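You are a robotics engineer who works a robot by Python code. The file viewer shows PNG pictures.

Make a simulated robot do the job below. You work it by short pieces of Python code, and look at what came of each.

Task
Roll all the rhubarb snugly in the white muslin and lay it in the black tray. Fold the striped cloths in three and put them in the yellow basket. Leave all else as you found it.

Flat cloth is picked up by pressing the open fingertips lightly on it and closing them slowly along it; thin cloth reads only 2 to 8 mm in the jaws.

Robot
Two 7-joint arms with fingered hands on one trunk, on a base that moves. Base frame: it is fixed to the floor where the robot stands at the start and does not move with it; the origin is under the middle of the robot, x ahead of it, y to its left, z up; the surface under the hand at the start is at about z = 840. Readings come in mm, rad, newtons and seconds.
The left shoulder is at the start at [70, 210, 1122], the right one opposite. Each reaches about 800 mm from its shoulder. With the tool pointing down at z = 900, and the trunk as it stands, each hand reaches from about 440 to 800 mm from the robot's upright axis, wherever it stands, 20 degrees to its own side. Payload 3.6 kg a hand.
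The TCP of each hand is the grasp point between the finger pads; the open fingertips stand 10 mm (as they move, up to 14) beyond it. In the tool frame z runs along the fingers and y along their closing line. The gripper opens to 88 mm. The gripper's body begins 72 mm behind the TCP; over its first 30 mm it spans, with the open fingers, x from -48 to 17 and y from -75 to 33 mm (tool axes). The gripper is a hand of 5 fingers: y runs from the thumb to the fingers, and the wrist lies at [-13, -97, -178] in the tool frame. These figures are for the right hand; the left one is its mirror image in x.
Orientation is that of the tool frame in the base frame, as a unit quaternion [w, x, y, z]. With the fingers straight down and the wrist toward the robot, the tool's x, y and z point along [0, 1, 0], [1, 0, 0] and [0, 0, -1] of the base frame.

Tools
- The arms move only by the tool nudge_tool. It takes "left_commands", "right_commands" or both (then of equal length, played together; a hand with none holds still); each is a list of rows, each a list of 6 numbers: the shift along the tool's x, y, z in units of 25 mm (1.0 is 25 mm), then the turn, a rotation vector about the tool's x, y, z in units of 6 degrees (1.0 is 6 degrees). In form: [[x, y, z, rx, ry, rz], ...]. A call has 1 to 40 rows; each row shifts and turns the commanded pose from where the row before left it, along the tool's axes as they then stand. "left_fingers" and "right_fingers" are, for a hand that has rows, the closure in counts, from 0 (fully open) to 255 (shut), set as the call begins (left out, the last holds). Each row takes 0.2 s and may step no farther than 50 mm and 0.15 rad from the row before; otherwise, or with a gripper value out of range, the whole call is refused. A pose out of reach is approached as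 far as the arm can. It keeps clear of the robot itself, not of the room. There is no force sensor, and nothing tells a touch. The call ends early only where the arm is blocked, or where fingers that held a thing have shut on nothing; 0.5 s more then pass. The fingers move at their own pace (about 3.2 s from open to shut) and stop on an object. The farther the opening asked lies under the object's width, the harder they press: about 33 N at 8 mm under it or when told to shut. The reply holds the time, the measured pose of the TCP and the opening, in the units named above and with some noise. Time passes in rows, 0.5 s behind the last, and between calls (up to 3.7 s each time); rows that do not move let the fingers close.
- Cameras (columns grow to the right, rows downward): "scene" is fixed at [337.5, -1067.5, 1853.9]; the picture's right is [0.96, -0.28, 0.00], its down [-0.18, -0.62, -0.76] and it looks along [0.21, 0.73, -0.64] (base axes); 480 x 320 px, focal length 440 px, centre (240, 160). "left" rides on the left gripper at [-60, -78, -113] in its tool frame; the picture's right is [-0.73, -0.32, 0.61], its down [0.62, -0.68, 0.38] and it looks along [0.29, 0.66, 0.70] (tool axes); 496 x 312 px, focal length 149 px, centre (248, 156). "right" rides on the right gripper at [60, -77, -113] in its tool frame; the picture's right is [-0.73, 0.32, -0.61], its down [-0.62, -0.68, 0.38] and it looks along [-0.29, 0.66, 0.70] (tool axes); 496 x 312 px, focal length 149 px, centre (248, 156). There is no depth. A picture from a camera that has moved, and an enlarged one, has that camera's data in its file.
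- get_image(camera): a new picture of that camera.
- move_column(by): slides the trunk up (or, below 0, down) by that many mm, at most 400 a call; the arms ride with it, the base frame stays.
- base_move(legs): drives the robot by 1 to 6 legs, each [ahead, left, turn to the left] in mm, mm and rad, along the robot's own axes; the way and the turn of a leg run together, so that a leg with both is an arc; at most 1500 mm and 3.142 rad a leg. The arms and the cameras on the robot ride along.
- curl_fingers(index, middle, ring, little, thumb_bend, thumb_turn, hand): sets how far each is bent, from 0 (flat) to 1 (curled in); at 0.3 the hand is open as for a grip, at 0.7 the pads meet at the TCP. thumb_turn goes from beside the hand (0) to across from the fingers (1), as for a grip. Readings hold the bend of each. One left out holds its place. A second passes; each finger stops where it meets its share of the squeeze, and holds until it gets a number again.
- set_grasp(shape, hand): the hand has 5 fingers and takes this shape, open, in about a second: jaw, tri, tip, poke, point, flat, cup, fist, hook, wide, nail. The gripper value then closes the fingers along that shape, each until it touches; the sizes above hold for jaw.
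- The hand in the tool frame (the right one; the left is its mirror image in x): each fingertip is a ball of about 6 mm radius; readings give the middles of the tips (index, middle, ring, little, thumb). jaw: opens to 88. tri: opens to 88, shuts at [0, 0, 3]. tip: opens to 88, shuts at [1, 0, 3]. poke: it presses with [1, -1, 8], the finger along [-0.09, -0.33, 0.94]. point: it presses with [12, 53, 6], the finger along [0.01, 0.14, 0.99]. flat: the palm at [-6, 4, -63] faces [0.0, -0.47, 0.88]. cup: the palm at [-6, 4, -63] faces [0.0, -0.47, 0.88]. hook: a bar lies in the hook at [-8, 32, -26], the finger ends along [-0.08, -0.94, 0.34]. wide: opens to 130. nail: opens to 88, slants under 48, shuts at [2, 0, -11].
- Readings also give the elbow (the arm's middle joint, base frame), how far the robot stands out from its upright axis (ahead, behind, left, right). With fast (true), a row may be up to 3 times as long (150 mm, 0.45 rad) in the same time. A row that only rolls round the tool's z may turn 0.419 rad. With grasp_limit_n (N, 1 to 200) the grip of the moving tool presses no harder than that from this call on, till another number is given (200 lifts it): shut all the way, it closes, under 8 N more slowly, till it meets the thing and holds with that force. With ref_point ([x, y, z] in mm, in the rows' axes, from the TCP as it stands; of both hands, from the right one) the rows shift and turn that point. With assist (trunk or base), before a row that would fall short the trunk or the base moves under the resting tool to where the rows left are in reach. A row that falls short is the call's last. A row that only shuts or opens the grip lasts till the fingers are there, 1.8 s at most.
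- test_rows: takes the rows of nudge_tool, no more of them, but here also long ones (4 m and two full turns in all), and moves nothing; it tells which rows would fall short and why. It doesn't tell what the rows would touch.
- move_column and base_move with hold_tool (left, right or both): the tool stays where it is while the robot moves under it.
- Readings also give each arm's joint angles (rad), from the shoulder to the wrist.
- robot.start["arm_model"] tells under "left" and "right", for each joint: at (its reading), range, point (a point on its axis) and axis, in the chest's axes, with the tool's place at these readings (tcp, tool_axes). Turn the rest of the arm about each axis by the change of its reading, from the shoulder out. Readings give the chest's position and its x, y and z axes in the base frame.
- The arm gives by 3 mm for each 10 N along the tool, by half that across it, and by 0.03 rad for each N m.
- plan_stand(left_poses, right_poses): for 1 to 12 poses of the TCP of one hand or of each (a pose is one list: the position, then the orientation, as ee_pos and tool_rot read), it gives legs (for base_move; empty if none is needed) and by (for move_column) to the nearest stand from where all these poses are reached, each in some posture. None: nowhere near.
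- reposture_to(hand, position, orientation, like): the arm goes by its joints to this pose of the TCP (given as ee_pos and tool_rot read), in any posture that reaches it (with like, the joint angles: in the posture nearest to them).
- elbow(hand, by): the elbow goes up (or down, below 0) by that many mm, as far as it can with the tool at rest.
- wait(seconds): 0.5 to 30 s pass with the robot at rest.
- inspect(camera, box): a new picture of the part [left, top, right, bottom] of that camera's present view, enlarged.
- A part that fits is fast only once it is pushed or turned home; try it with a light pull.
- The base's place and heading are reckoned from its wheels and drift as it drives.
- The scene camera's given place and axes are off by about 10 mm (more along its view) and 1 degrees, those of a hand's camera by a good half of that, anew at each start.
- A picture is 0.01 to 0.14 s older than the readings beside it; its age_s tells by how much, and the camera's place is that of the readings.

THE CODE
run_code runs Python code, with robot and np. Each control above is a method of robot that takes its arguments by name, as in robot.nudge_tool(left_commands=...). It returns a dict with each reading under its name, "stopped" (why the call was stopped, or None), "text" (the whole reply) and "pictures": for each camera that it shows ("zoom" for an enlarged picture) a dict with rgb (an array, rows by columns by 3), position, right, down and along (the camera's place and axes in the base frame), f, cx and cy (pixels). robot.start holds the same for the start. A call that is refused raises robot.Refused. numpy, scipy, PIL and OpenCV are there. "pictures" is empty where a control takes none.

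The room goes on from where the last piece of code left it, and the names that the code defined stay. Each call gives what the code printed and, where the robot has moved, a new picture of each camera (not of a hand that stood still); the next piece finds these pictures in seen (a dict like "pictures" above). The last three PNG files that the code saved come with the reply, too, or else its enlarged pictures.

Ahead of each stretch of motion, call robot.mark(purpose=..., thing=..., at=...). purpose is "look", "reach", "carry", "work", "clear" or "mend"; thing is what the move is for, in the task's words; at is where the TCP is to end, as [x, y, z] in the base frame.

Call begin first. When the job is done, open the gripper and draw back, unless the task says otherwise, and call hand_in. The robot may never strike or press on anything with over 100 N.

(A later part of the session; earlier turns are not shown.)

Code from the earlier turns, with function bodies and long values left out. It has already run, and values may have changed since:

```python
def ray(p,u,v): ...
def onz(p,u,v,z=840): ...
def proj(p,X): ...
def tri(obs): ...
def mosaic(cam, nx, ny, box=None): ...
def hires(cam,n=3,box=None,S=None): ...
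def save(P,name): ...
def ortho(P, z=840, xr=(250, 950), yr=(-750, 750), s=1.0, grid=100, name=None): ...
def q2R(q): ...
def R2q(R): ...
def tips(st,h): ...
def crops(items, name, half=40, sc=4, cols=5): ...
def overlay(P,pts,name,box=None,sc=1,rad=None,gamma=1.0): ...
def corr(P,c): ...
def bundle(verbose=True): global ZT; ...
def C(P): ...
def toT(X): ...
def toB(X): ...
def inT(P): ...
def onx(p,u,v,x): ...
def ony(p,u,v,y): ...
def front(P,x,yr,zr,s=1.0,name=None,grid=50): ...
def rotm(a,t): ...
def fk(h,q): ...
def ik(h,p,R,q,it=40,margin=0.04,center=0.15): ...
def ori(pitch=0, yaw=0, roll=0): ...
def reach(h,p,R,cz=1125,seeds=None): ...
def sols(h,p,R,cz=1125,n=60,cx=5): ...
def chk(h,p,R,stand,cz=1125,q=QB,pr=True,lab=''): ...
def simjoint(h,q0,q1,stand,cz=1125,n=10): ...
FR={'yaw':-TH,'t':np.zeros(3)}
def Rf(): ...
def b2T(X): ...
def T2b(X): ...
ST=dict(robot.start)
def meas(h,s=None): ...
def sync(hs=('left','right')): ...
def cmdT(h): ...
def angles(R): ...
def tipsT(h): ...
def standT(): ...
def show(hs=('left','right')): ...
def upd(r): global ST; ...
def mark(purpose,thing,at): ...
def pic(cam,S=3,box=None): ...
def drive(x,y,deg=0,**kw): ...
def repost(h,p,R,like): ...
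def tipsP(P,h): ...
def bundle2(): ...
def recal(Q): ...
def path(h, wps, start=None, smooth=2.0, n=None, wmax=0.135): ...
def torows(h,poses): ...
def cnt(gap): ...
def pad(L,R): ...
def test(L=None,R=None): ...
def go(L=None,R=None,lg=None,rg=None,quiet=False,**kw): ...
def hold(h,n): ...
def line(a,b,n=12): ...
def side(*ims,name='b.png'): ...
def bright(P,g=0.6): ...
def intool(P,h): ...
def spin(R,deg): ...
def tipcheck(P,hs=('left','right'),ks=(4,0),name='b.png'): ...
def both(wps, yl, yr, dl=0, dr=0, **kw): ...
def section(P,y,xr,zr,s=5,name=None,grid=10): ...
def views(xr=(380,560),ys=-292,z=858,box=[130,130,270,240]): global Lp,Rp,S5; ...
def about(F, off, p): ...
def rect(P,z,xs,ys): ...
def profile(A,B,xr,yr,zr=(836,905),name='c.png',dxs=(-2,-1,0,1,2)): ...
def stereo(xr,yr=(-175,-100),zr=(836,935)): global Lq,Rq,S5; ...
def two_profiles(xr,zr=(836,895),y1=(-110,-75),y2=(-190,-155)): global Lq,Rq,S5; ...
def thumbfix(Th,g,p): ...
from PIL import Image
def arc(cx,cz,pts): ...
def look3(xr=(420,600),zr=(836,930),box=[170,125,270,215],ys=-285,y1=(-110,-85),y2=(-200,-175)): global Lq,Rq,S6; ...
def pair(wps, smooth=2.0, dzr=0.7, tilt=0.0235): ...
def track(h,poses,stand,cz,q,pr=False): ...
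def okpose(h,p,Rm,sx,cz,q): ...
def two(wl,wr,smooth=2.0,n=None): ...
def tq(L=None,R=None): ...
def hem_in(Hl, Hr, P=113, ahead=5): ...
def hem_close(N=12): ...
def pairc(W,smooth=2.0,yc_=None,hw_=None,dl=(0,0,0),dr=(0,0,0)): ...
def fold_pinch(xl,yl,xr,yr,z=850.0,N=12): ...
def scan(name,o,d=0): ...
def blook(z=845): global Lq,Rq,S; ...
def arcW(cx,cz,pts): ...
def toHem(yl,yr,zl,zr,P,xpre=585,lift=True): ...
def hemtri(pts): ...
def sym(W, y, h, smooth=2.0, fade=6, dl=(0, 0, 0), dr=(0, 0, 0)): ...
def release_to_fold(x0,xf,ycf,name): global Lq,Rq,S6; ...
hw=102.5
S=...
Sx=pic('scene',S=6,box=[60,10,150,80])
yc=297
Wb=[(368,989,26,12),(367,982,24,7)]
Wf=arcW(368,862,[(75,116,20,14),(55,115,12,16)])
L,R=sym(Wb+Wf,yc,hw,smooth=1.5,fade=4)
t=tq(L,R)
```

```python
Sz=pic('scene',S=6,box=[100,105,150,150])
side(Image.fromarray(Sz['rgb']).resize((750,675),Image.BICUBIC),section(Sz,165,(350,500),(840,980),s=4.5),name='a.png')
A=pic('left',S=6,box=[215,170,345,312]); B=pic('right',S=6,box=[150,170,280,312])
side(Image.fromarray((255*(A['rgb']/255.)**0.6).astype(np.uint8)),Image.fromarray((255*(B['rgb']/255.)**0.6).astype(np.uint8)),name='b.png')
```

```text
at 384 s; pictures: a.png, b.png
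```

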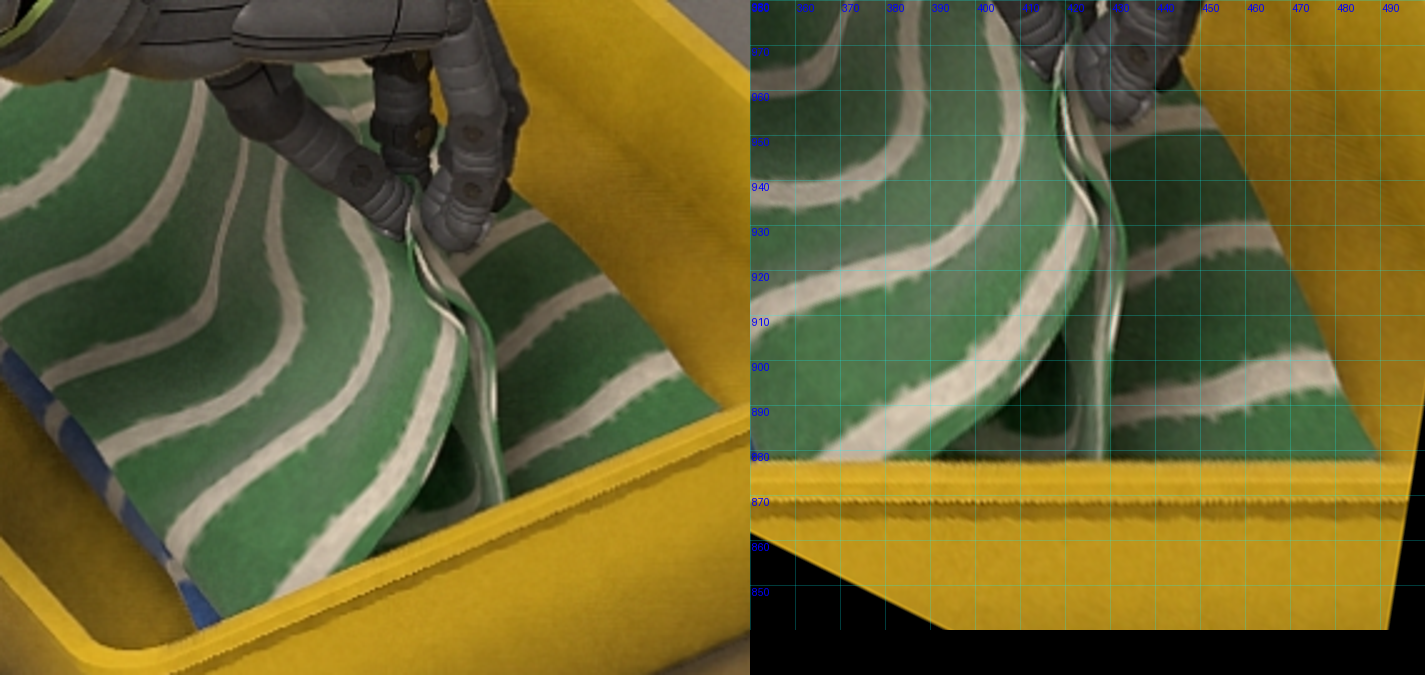

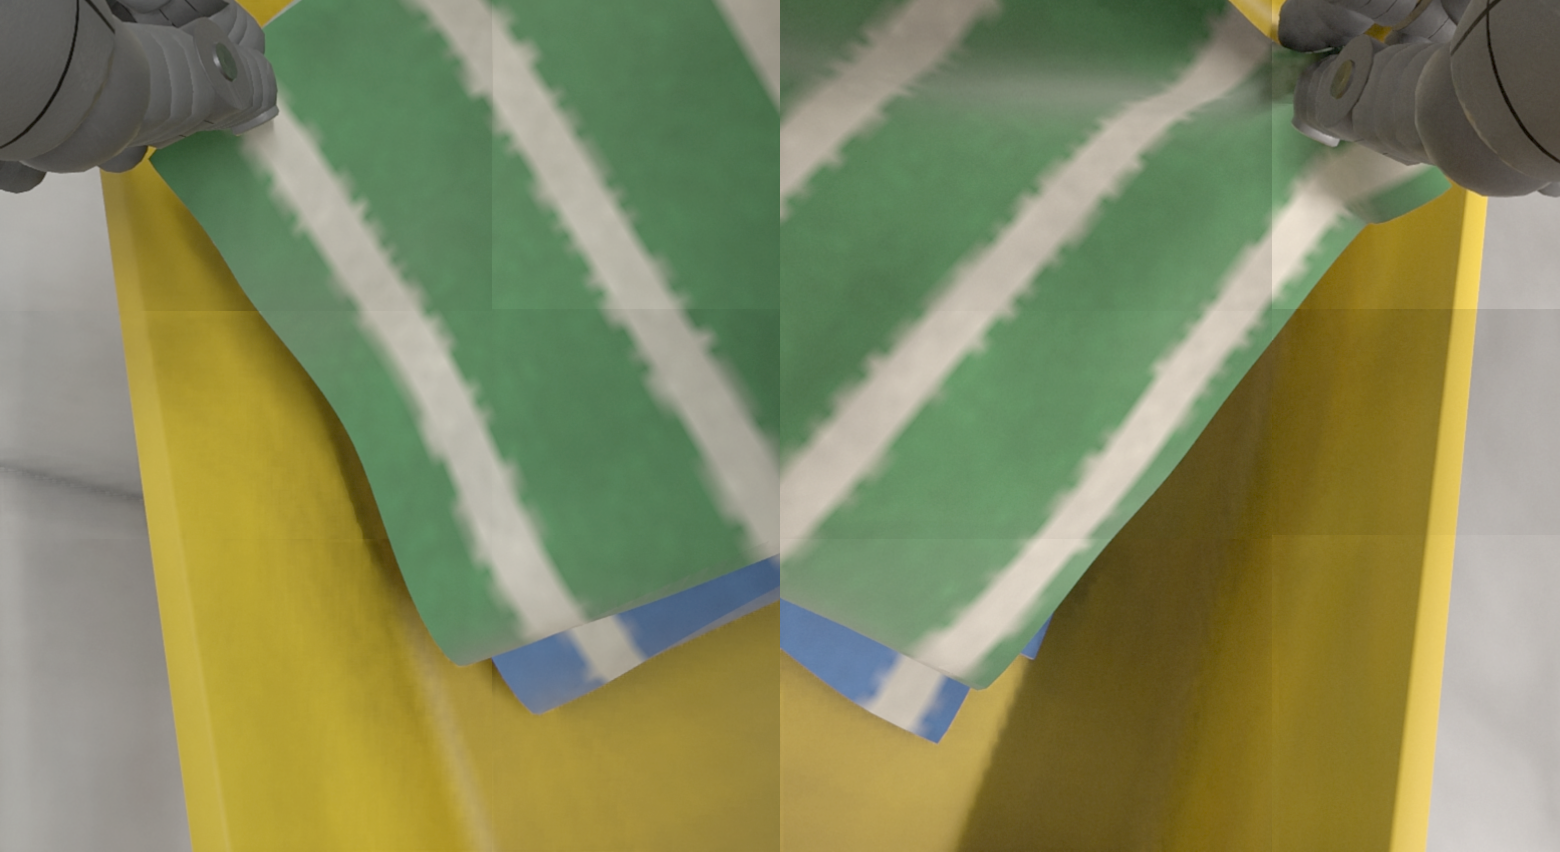

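```python
import inspect as _ins
print(FR)
print(cmdT('left'), cmdT('right'))
```

```text
{'yaw': np.float64(-0.3687561642602626), 't': array([ 7. , -6.5,  0. ])}
(array([433.96129018, 399.5       , 956.20248509]), array([[ 0.        ,  0.9781476 ,  0.20791169],
       [ 1.        , -0.        , -0.        ],
       [-0.        ,  0.20791169, -0.9781476 ]])) (array([433.96129018, 194.5       , 956.20248509]), array([[ 0.        ,  0.9781476 ,  0.20791169],
       [ 1.        , -0.        , -0.        ],
       [-0.        ,  0.20791169, -0.9781476 ]]))
at 384 s; pictures: none, as the robot has not moved
```

```python
from PIL import Image
Lq=pic('left',S=3); Rq=pic('right',S=3)
print(Lq.keys() if isinstance(Lq,dict) else type(Lq))
```

```text
dict_keys(['position', 'right', 'down', 'along', 'f', 'cx', 'cy', 'age_s', 'rgb', 'cam', 'raw', 'st', 'FR'])
at 384 s; pictures: 3191_zoom.png, 3192_zoom.png, 3193_zoom.png
```

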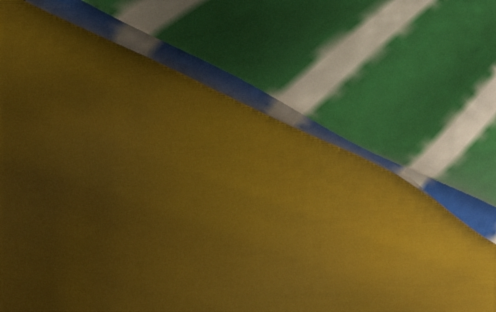

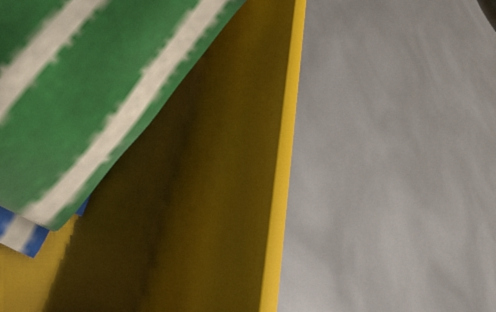

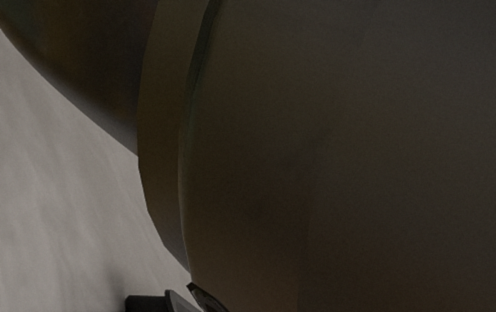

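```python
side(Image.fromarray(Lq['rgb']).resize((992,624)),Image.fromarray(Rq['rgb']).resize((992,624)),name='b.png')
S0=pic('scene',S=1); 
uv=proj(S0,np.array([[430,290,900.]]))
print(uv)
u,v=uv[0]
S6=pic('scene',S=6,box=[int(u-50),max(0,int(v-45)),int(u+50),max(0,int(v-45))+80])
Image.fromarray(S6['rgb']).resize((1200,960),Image.BICUBIC).save('a.png')
Image.fromarray(S0['rgb']).resize((960,640),Image.BICUBIC).save('c.png')
```

```text
[[117.94882134 118.75210867]]
at 384 s; pictures: b.png, a.png, c.png
```

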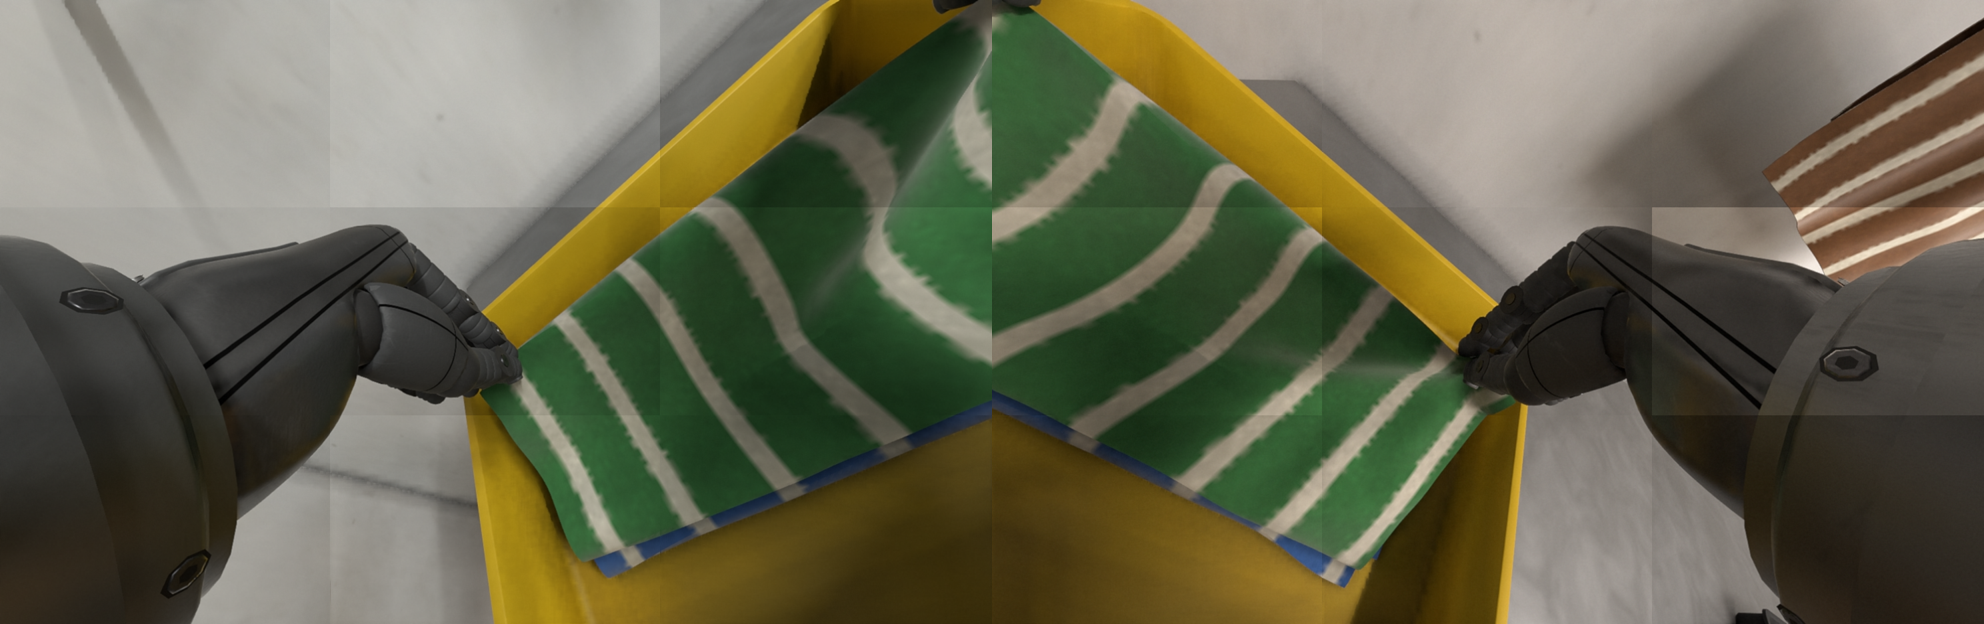

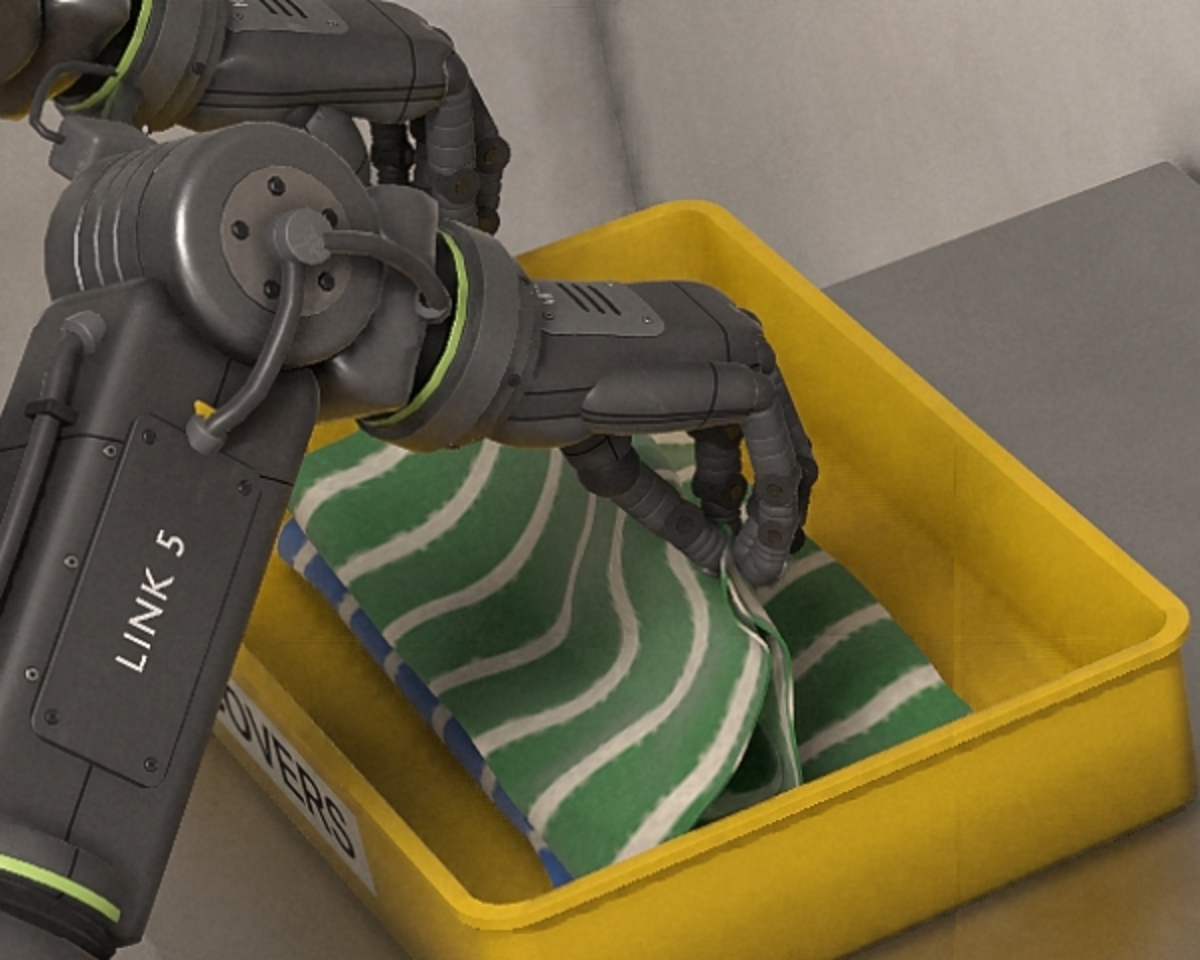

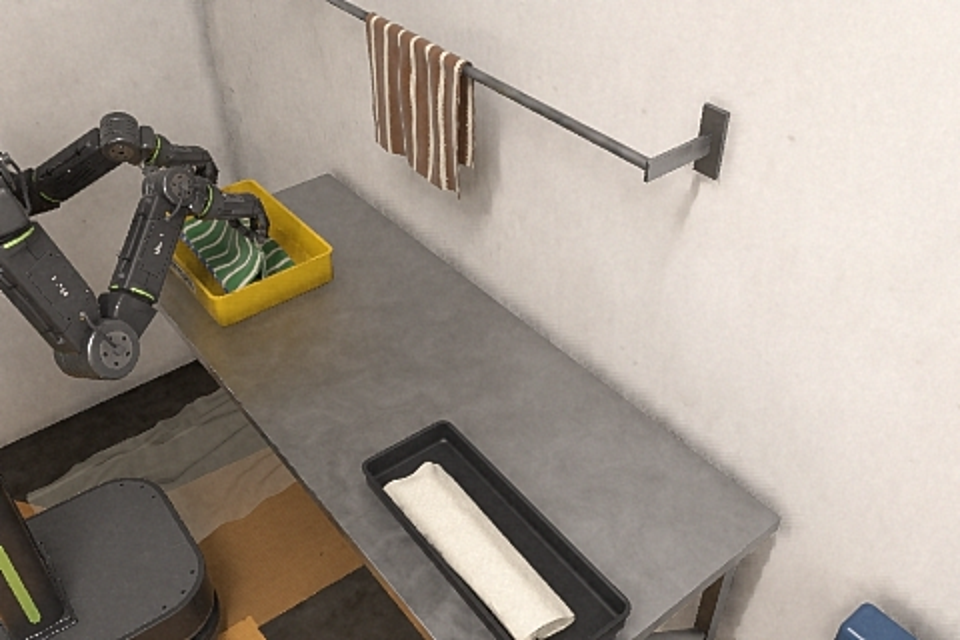

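```python
print(S6['rgb'].shape)
sc=S6['rgb'].shape[1]/1200
import scipy.ndimage as ndi
crop=S6['rgb'][int(500*sc):int(900*sc),int(600*sc):int(900*sc)].astype(np.float32)/255
crop=np.clip(crop*1.9,0,1)**0.8
Image.fromarray((crop*255).astype(np.uint8)).resize((900,1200),Image.BICUBIC).save('a.png')
for nm,pts,y in [('flap edge',[(725,560),(760,610),(790,660),(797,720),(801,783)],163),('flap stripe',[(770,640),(783,700),(792,780),(760,800),(720,812)],180),('outer edge',[(725,590),(765,650),(765,710),(730,780),(690,830)],163)]:
    X=np.array([ony(S6,u*sc,v*sc,y) for u,v in pts]); print(nm,X.round(0).tolist(), np.linalg.norm(np.diff(X,axis=0),axis=1).sum().round())
```

```text
(480, 600, 3)
flap edge [[419.0, 163.0, 968.0], [426.0, 163.0, 946.0], [433.0, 163.0, 925.0], [431.0, 163.0, 903.0], [428.0, 163.0, 880.0]] 90.0
flap stripe [[434.0, 180.0, 922.0], [434.0, 180.0, 900.0], [432.0, 180.0, 870.0], [420.0, 180.0, 867.0], [407.0, 180.0, 869.0]] 79.0
outer edge [[417.0, 163.0, 958.0], [425.0, 163.0, 932.0], [421.0, 163.0, 911.0], [406.0, 163.0, 892.0], [390.0, 163.0, 880.0]] 93.0
at 384 s; pictures: a.png
```

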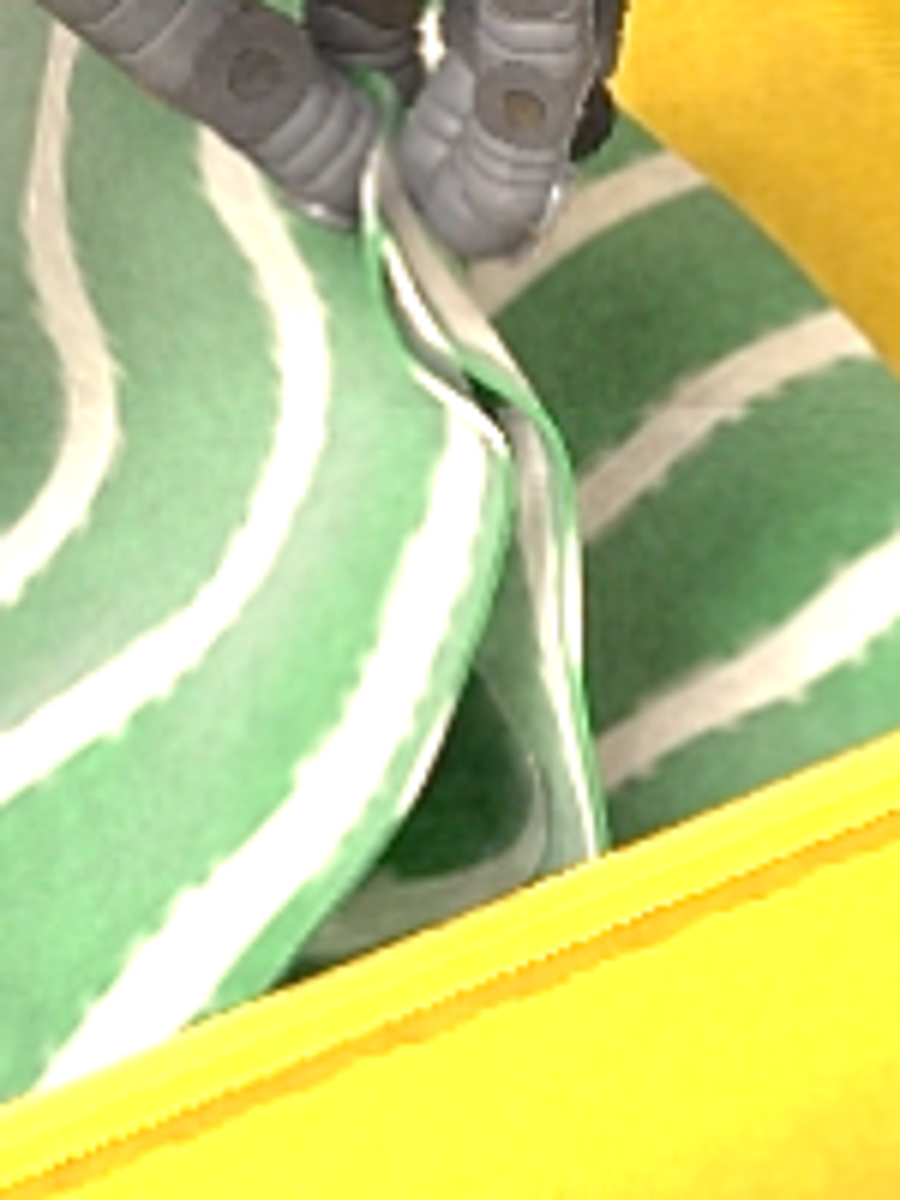

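```python
for P0 in (8,14,20):
    W=[(402,979,(12+P0)/2,20),(364,987,P0,14),('hold',2),(368,972,P0,6),(392,965,P0-2,12),(422,952,min(P0-4,10),15),(452,928,3,15),(475,897,-5,13),(485,878,-10,10)]
    L,R=sym(W,yc,hw,smooth=1.2)
    print(P0,len(L),tq(L,R))
print(np.array([p for p,_ in L]).round(0)[:,[0,2]].tolist())
```

```text
8 23 right hand would fall short: row 3, 4, 5, 6 (row 3: the arm would meet the robot's body; short by 15.0 mm and 0.017 rad; another posture of the arm reaches the last pose; with assist the robot looks for a place from which the rows
14 23 right hand would fall short: row 19, 20, 21, 22, 23 (row 19: the arm would meet the robot's body; short by 10.0 mm and 0.035 rad; another posture of the arm reaches the last pose; with assist the robot looks for a place from which
20 23 left hand would fall short: row 18, 19, 20, 21, 22, 23 (row 18: the arm would meet the robot's body; short by 4.0 mm and 0.017 rad; another posture of the arm reaches the last pose; with assist the robot looks for a place from whi | right hand would fall short: row 19, 20, 21, 22, 23 (row 19: the arm would meet the robot's body; short by 11.0 mm and 0.035 rad; another posture of the arm reaches the last pose; with assist the robot looks for a place from which
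[[427.0, 961.0], [412.0, 972.0], [397.0, 980.0], [384.0, 983.0], [370.0, 986.0], [364.0, 987.0], [364.0, 987.0], [365.0, 984.0], [366.0, 979.0], [369.0, 973.0], [377.0, 969.0], [389.0, 966.0], [401.0, 961.0], [415.0, 955.0], [427.0, 948.0], [439.0, 939.0], [450.0, 929.0], [458.0, 919.0], [466.0, 909.0], [473.0, 899.0], [479.0, 890.0], [483.0, 882.0], [485.0, 878.0]]
at 384 s; pictures: scene
```

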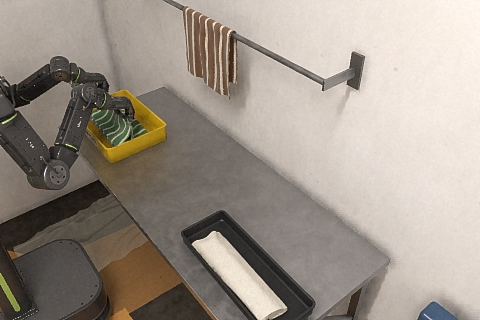

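```python
show()
for P0 in (14,18):
  for pe in (-8,-5,-2):
    W=[(402,979,(12+P0)/2,20),(364,987,P0,14),('hold',2),(368,972,P0,6),(392,965,P0-2,12),(422,952,min(P0-4,11),15),(452,928,6,15),(475,897,pe+3,13),(485,878,pe,10)]
    L,R=sym(W,yc,hw,smooth=1.2)
    print(P0,pe,len(L),tq(L,R)[:200])
print({k:ST[k] for k in ST if 'chest' in k or 'elbow' in k})
```

```text
left T [433.3 396.8 957.2] pyr [12.4  0.3 -0.2] cmd-meas [ 0.6  2.7 -1. ] 0.008 gap 0.0 q [ 0.16  0.26 -0.51  2.15 -0.16 -1.41  0.58] elb [ 77. 557. 980.]
right T [432.8 192.3 956.8] pyr [12.2  0.3  0.1] cmd-meas [ 1.2  2.2 -0.6] 0.006 gap 0.0 q [ 0.16  0.24 -0.52  2.13 -0.16 -1.4   0.57] elb [ 75.  12. 979.]
t 383.7 stand [-64.4 282.6  -0.3] chest z 1277.0 stopped None
14 -8 23 right hand would fall short: row 20 (row 20: the arm would meet the robot's body; short by 6.0 mm and 0.035 rad; another posture of the arm reaches the last pose; with assist the robot looks for a pla
14 -5 23 every row is in reach
14 -2 23 every row is in reach
18 -8 23 right hand would fall short: row 20, 21 (row 20: the arm would meet the robot's body; short by 6.0 mm and 0.035 rad; another posture of the arm reaches the last pose; with assist the robot looks for a
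18 -5 23 every row is in reach
18 -2 23 every row is in reach
{'left_elbow': [-138.0, 551.0, 980.0], 'right_elbow': [57.0, 42.0, 979.0], 'chest position': [-159.3, 259.5, 1277.0], 'chest axes': [[0.9336, 0.3581, -0.0139], [-0.3582, 0.9336, -0.0092], [0.0097, 0.0136, 0.9999]]}
at 384 s; pictures: scene
```

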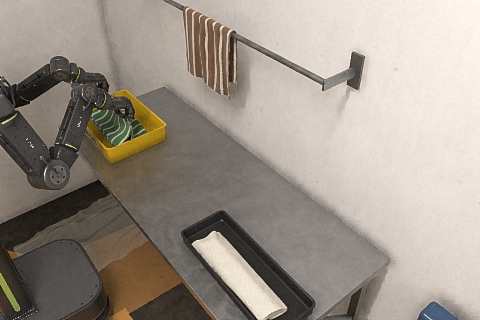

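```python
W=[(402,979,13,20),(364,987,14,14),('hold',2),(368,972,14,6),(392,965,12,12),(422,952,10,15),(437,941,8,14)]
L,R=sym(W,yc,hw,smooth=1.2)
print(len(L),tq(L,R))
mark('mend','green striped cloth: set the inner third into the fold',[437,yc-hw,941])
go(L,R)
def scene_basket(name='a.png',gain=1.5):
    global S6
    S6=pic('scene',S=6,box=[78,85,168,160])
    im=np.clip(S6['rgb'].astype(np.float32)/255*gain,0,1)**0.85
    Image.fromarray((im*255).astype(np.uint8)).resize((1260,1050),Image.BICUBIC).save(name)
scene_basket()
Lq=pic('left',S=3); Rq=pic('right',S=3)
side(Image.fromarray(Lq['rgb']).resize((744,468)),Image.fromarray(Rq['rgb']).resize((744,468)),name='b.png')
```

```text
17 every row is in reach
left T [436.8 396.9 941.2] pyr [ 7.9  0.3 -0.2] cmd-meas [ 0.2  2.6 -0.2] 0.006 gap 0.0 q [ 0.07 -0.02 -0.3   2.08 -0.22 -1.39  0.26] elb [ 55. 478. 969.]
right T [436.2 192.2 941.3] pyr [8.  0.3 0.1] cmd-meas [ 0.8  2.3 -0.3] 0.005 gap 0.0 q [ 0.09  0.04 -0.36  2.07 -0.2  -1.39  0.34] elb [ 59.  70. 969.]
t 387.7 stand [-64.4 282.6  -0.3] chest z 1277.1 stopped None
at 388 s; pictures: scene, right, left, a.png, b.png
```

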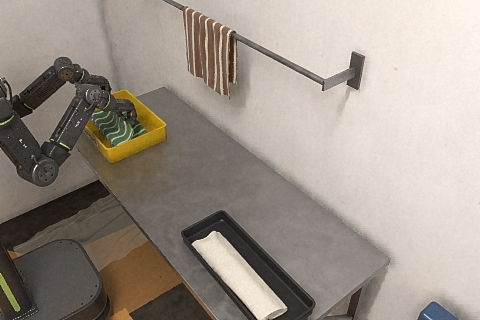

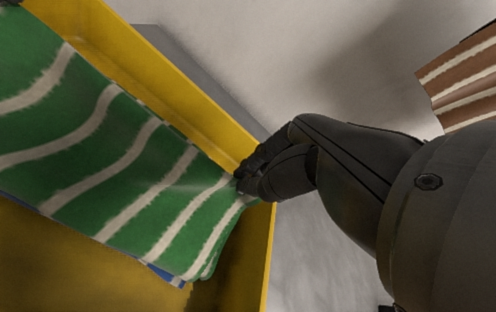

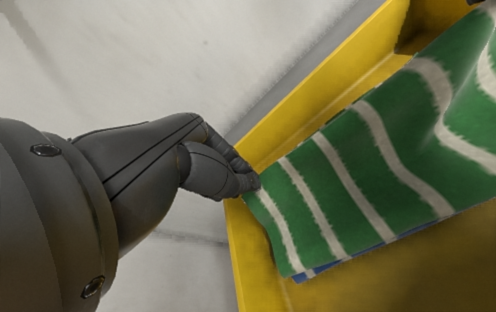

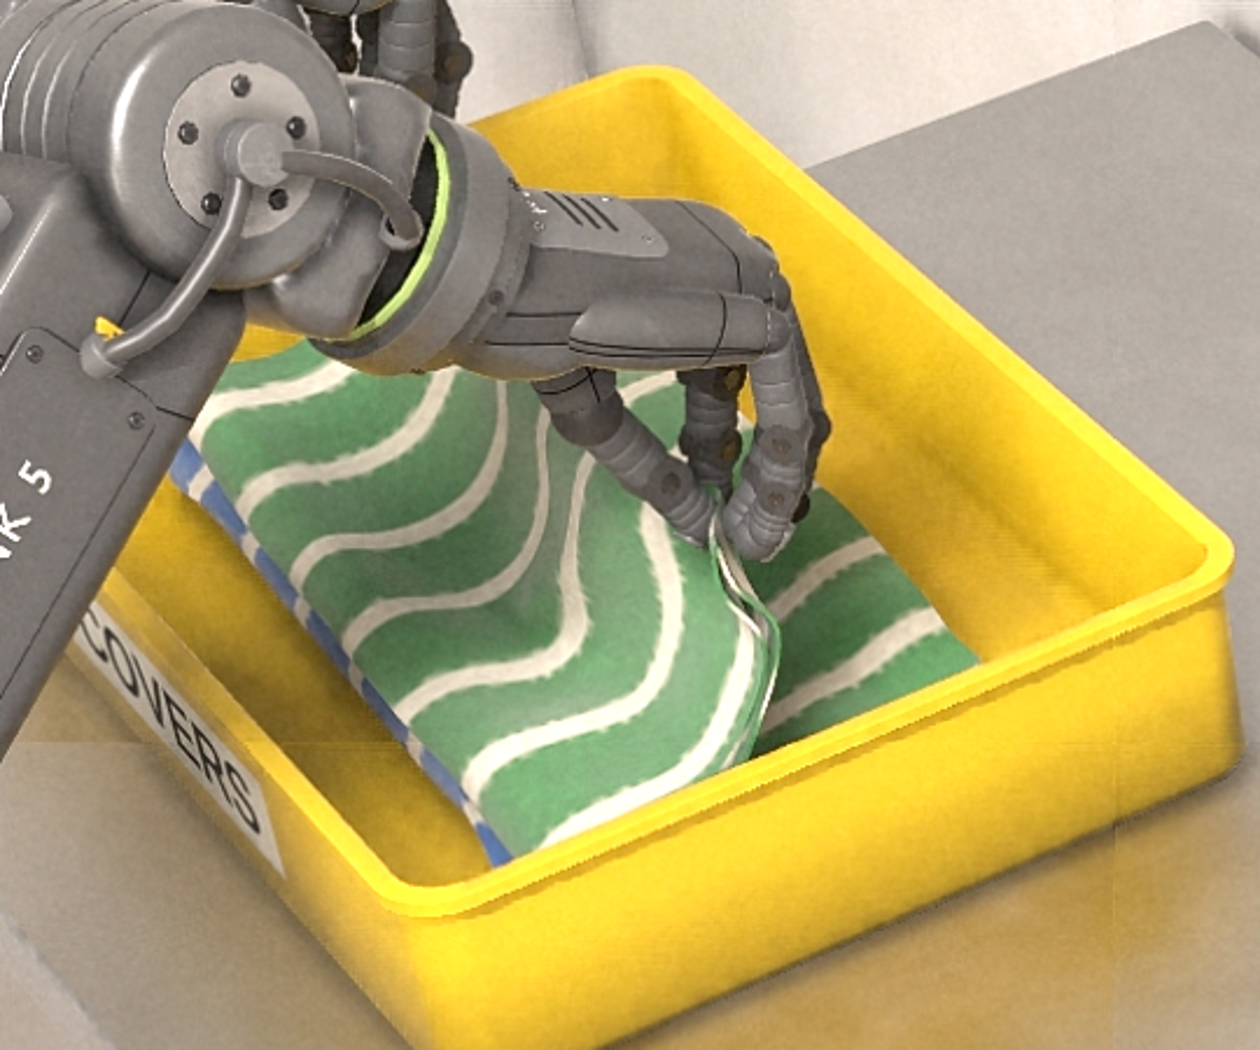

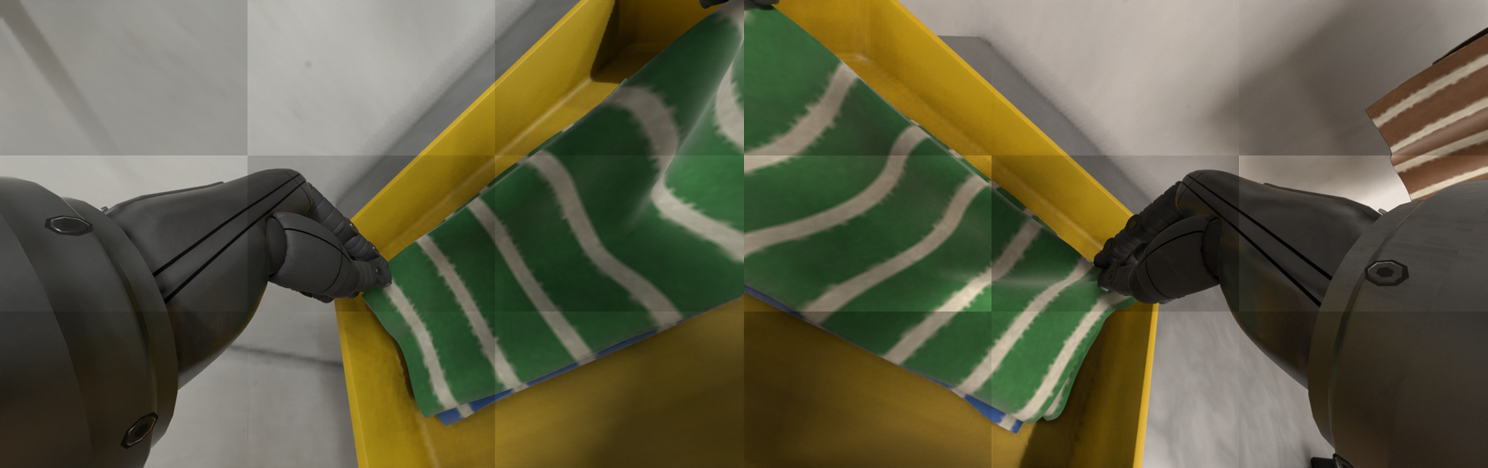

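```python
for pe in (-9,-7,-5):
    W=[(458,924,4,15),(477,898,pe+4,13),(486,879,pe,10)]
    L,R=sym(W,yc,hw,smooth=1.2,fade=1)
    t=tq(L,R); print(pe,len(L),t[:150])
    if t.startswith('every'): break
mark('work','green striped cloth: lay the second fold',[486,yc-hw,879])
go(L,R)
scene_basket('c.png')
Lq=pic('left',S=3); Rq=pic('right',S=3)
side(Image.fromarray(Lq['rgb']).resize((744,468)),Image.fromarray(Rq['rgb']).resize((744,468)),name='b.png')
side(Image.fromarray(ortho(Lq,868,(290,560),(100,470),s=1.9,grid=20)),Image.fromarray(ortho(Rq,868,(290,560),(100,470),s=1.9,grid=20)),name='a.png')
```

```text
-9 8 left hand would fall short: row 5, 6, 7, 8 (row 5: the arm would meet the robot's body; short by 11.0 mm and 0.052 rad; another posture of the arm rea
-7 8 every row is in reach
left T [486.  397.2 879.5] pyr [-7.2  0.2 -0.3] cmd-meas [-0.   2.3 -0.5] 0.007 gap 0.0 q [ 0.3  -0.09 -0.2   1.64 -0.14 -1.43  0.19] elb [121. 459. 990.]
right T [485.4 193.1 879.6] pyr [-6.8  0.2 -0. ] cmd-meas [ 0.6  1.4 -0.6] 0.005 gap 0.0 q [ 0.31 -0.05 -0.26  1.63 -0.1  -1.42  0.26] elb [124.  95. 990.]
t 390.9 stand [-64.4 282.6  -0.3] chest z 1277.5 stopped None
at 391 s; pictures: scene, right, left, c.png, b.png, a.png
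```

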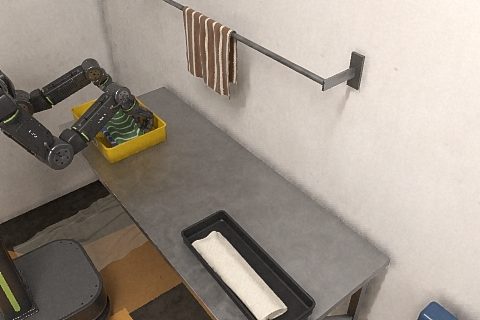

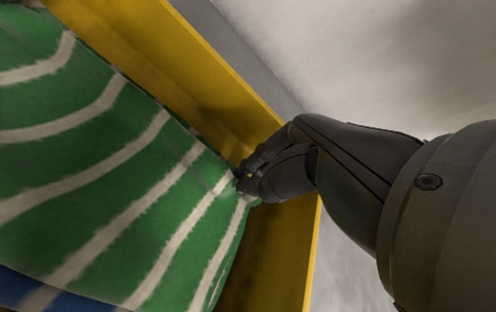

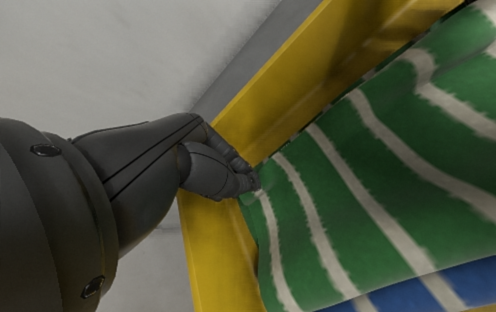

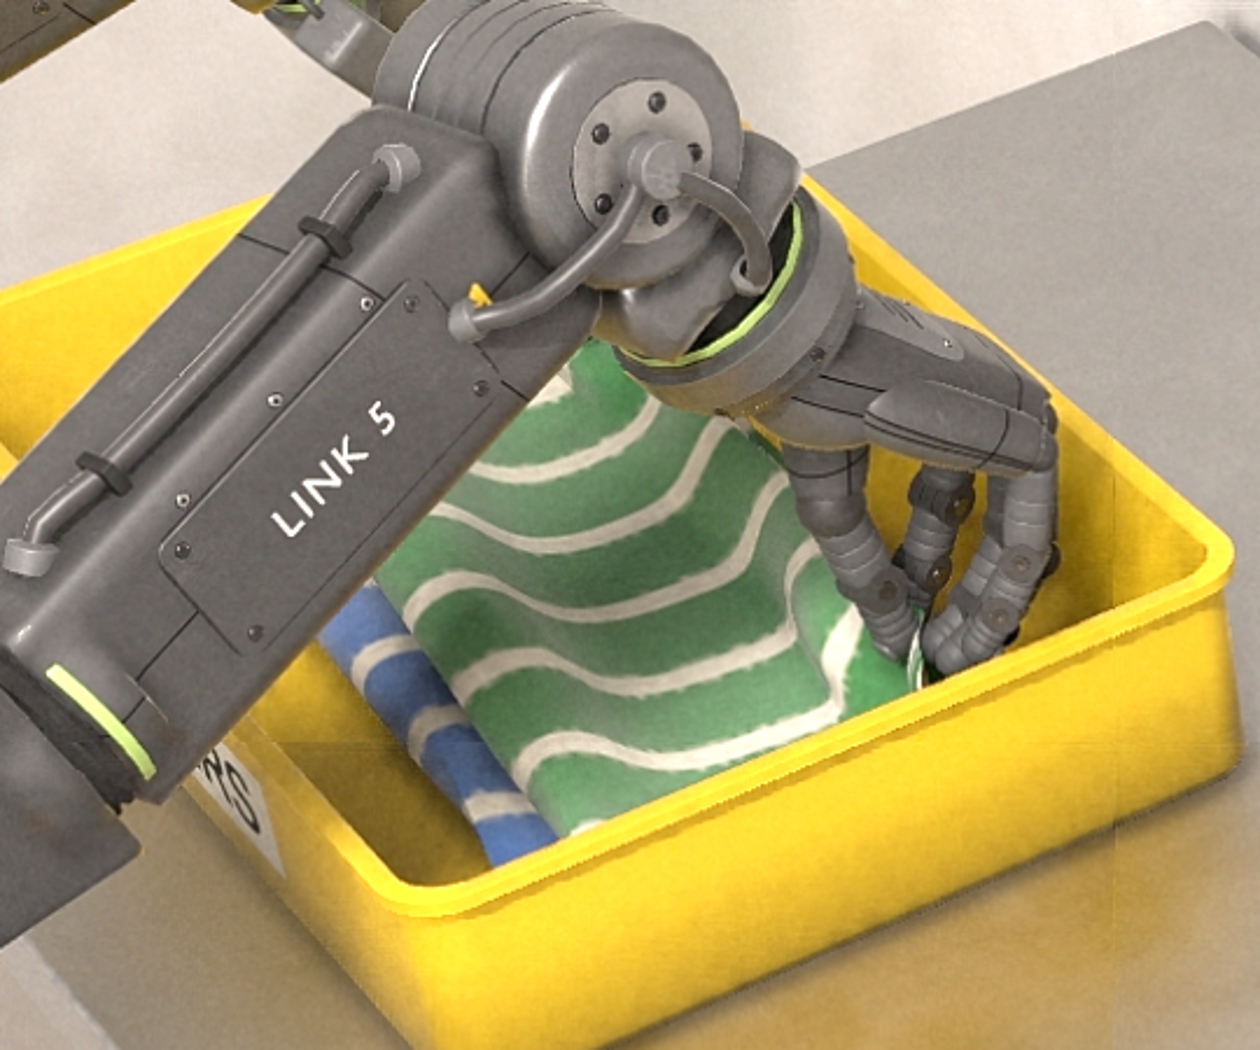

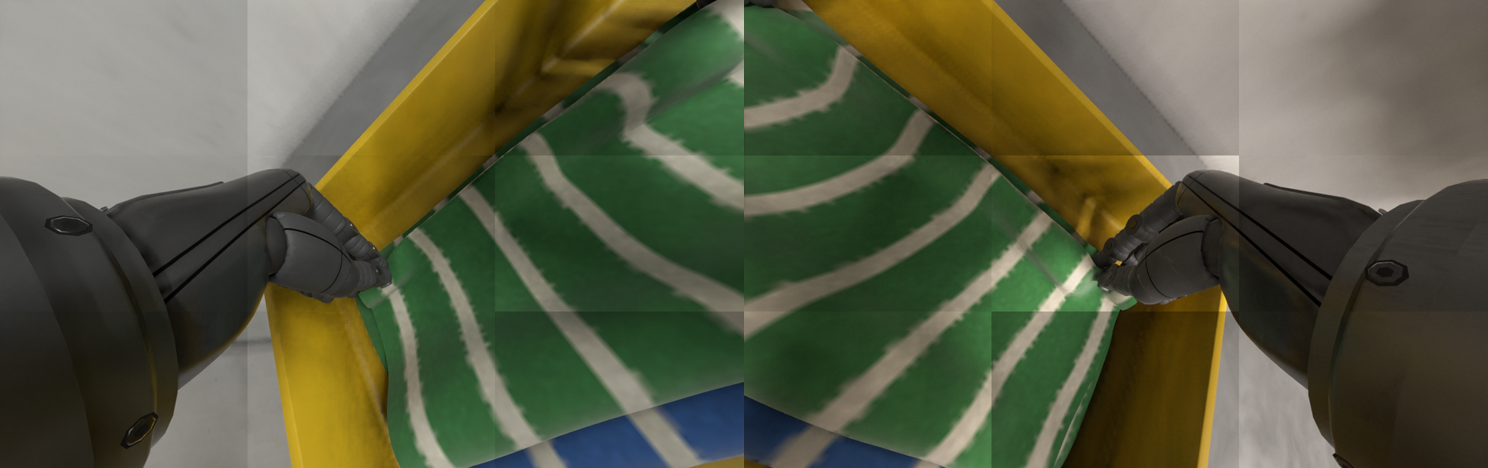

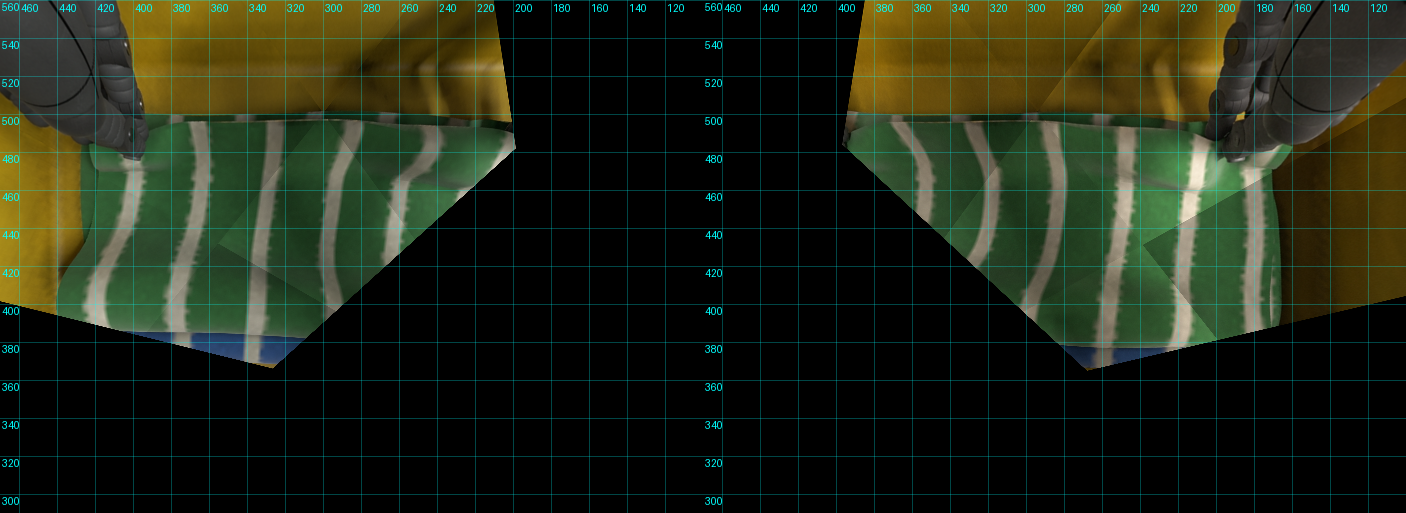

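```python
L,R=sym([(492,880,-7,1.2)],yc,hw,smooth=1,fade=1)
L2=path('left',[([493,yc+hw,905],ori(-4),9),([497,yc+hw,962],ori(10),22)],start=L[-1],smooth=1.5)
R2=path('right',[([493,yc-hw,905],ori(-4),9),([497,yc-hw,962],ori(10),22)],start=R[-1],smooth=1.5,n=len(L2))
t=tq(L+L2,R+R2); print(len(L),len(L2),t)
if t.startswith('every'):
    mark('clear','green striped cloth',[497,yc-hw,962])
    go(L+L2,R+R2,lg=28,rg=28)
    scene_basket('c.png')
    Lq=pic('left',S=3); Rq=pic('right',S=3)
    side(Image.fromarray(Lq['rgb']).resize((744,468)),Image.fromarray(Rq['rgb']).resize((744,468)),name='b.png')
    side(Image.fromarray(ortho(Lq,868,(290,560),(100,470),s=1.9,grid=20)),Image.fromarray(ortho(Rq,868,(290,560),(100,470),s=1.9,grid=20)),name='a.png')
```

```text
7 7 left hand would fall short: row 10 (row 10: the arm would meet the robot's body; short by 5.0 mm and 0.017 rad; another posture of the arm reaches the last pose; with assist the robot looks for a place from which the rows are in r
at 391 s; pictures: scene
```

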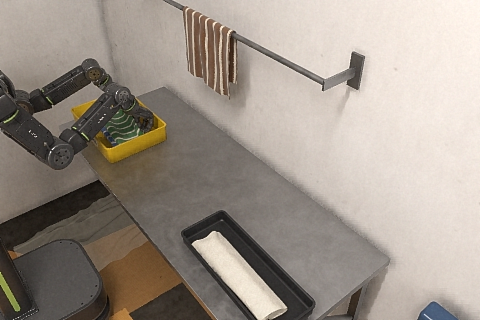

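```python
L,R=sym([(492,880,-6,1.2)],yc,hw,smooth=1,fade=1)
L2=path('left',[([494,yc+hw,905],ori(1),9),([499,yc+hw,962],ori(13),22)],start=L[-1],smooth=1.5)
R2=path('right',[([494,yc-hw,905],ori(1),9),([499,yc-hw,962],ori(13),22)],start=R[-1],smooth=1.5,n=len(L2))
t=tq(L+L2,R+R2); print(len(L),len(L2),t)
if t.startswith('every'):
    mark('clear','green striped cloth',[499,yc-hw,962])
    go(L+L2,R+R2,lg=28,rg=28)
    scene_basket('c.png')
    Lq=pic('left',S=3); Rq=pic('right',S=3)
    side(Image.fromarray(Lq['rgb']).resize((744,468)),Image.fromarray(Rq['rgb']).resize((744,468)),name='b.png')
    side(Image.fromarray(ortho(Lq,868,(290,560),(100,470),s=1.9,grid=20)),Image.fromarray(ortho(Rq,868,(290,560),(100,470),s=1.9,grid=20)),name='a.png')
```

```text
7 7 every row is in reach
left T [498.8 397.8 962.9] pyr [13.  -0.  -0.3] cmd-meas [ 0.2  1.7 -0.9] 0.005 gap 28.3 q [ 0.32  0.22 -0.48  1.93 -0.09 -1.34  0.54] elb [126. 545. 994.]
right T [497.5 193.3 962.8] pyr [13.   0.1 -0. ] cmd-meas [ 1.5  1.2 -0.8] 0.002 gap 28.5 q [ 0.36  0.26 -0.56  1.92 -0.07 -1.34  0.62] elb [ 133.    7. 1000.]
t 394.1 stand [-64.4 282.6  -0.3] chest z 1277.1 stopped None
at 394 s; pictures: scene, right, left, c.png, b.png, a.png
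```

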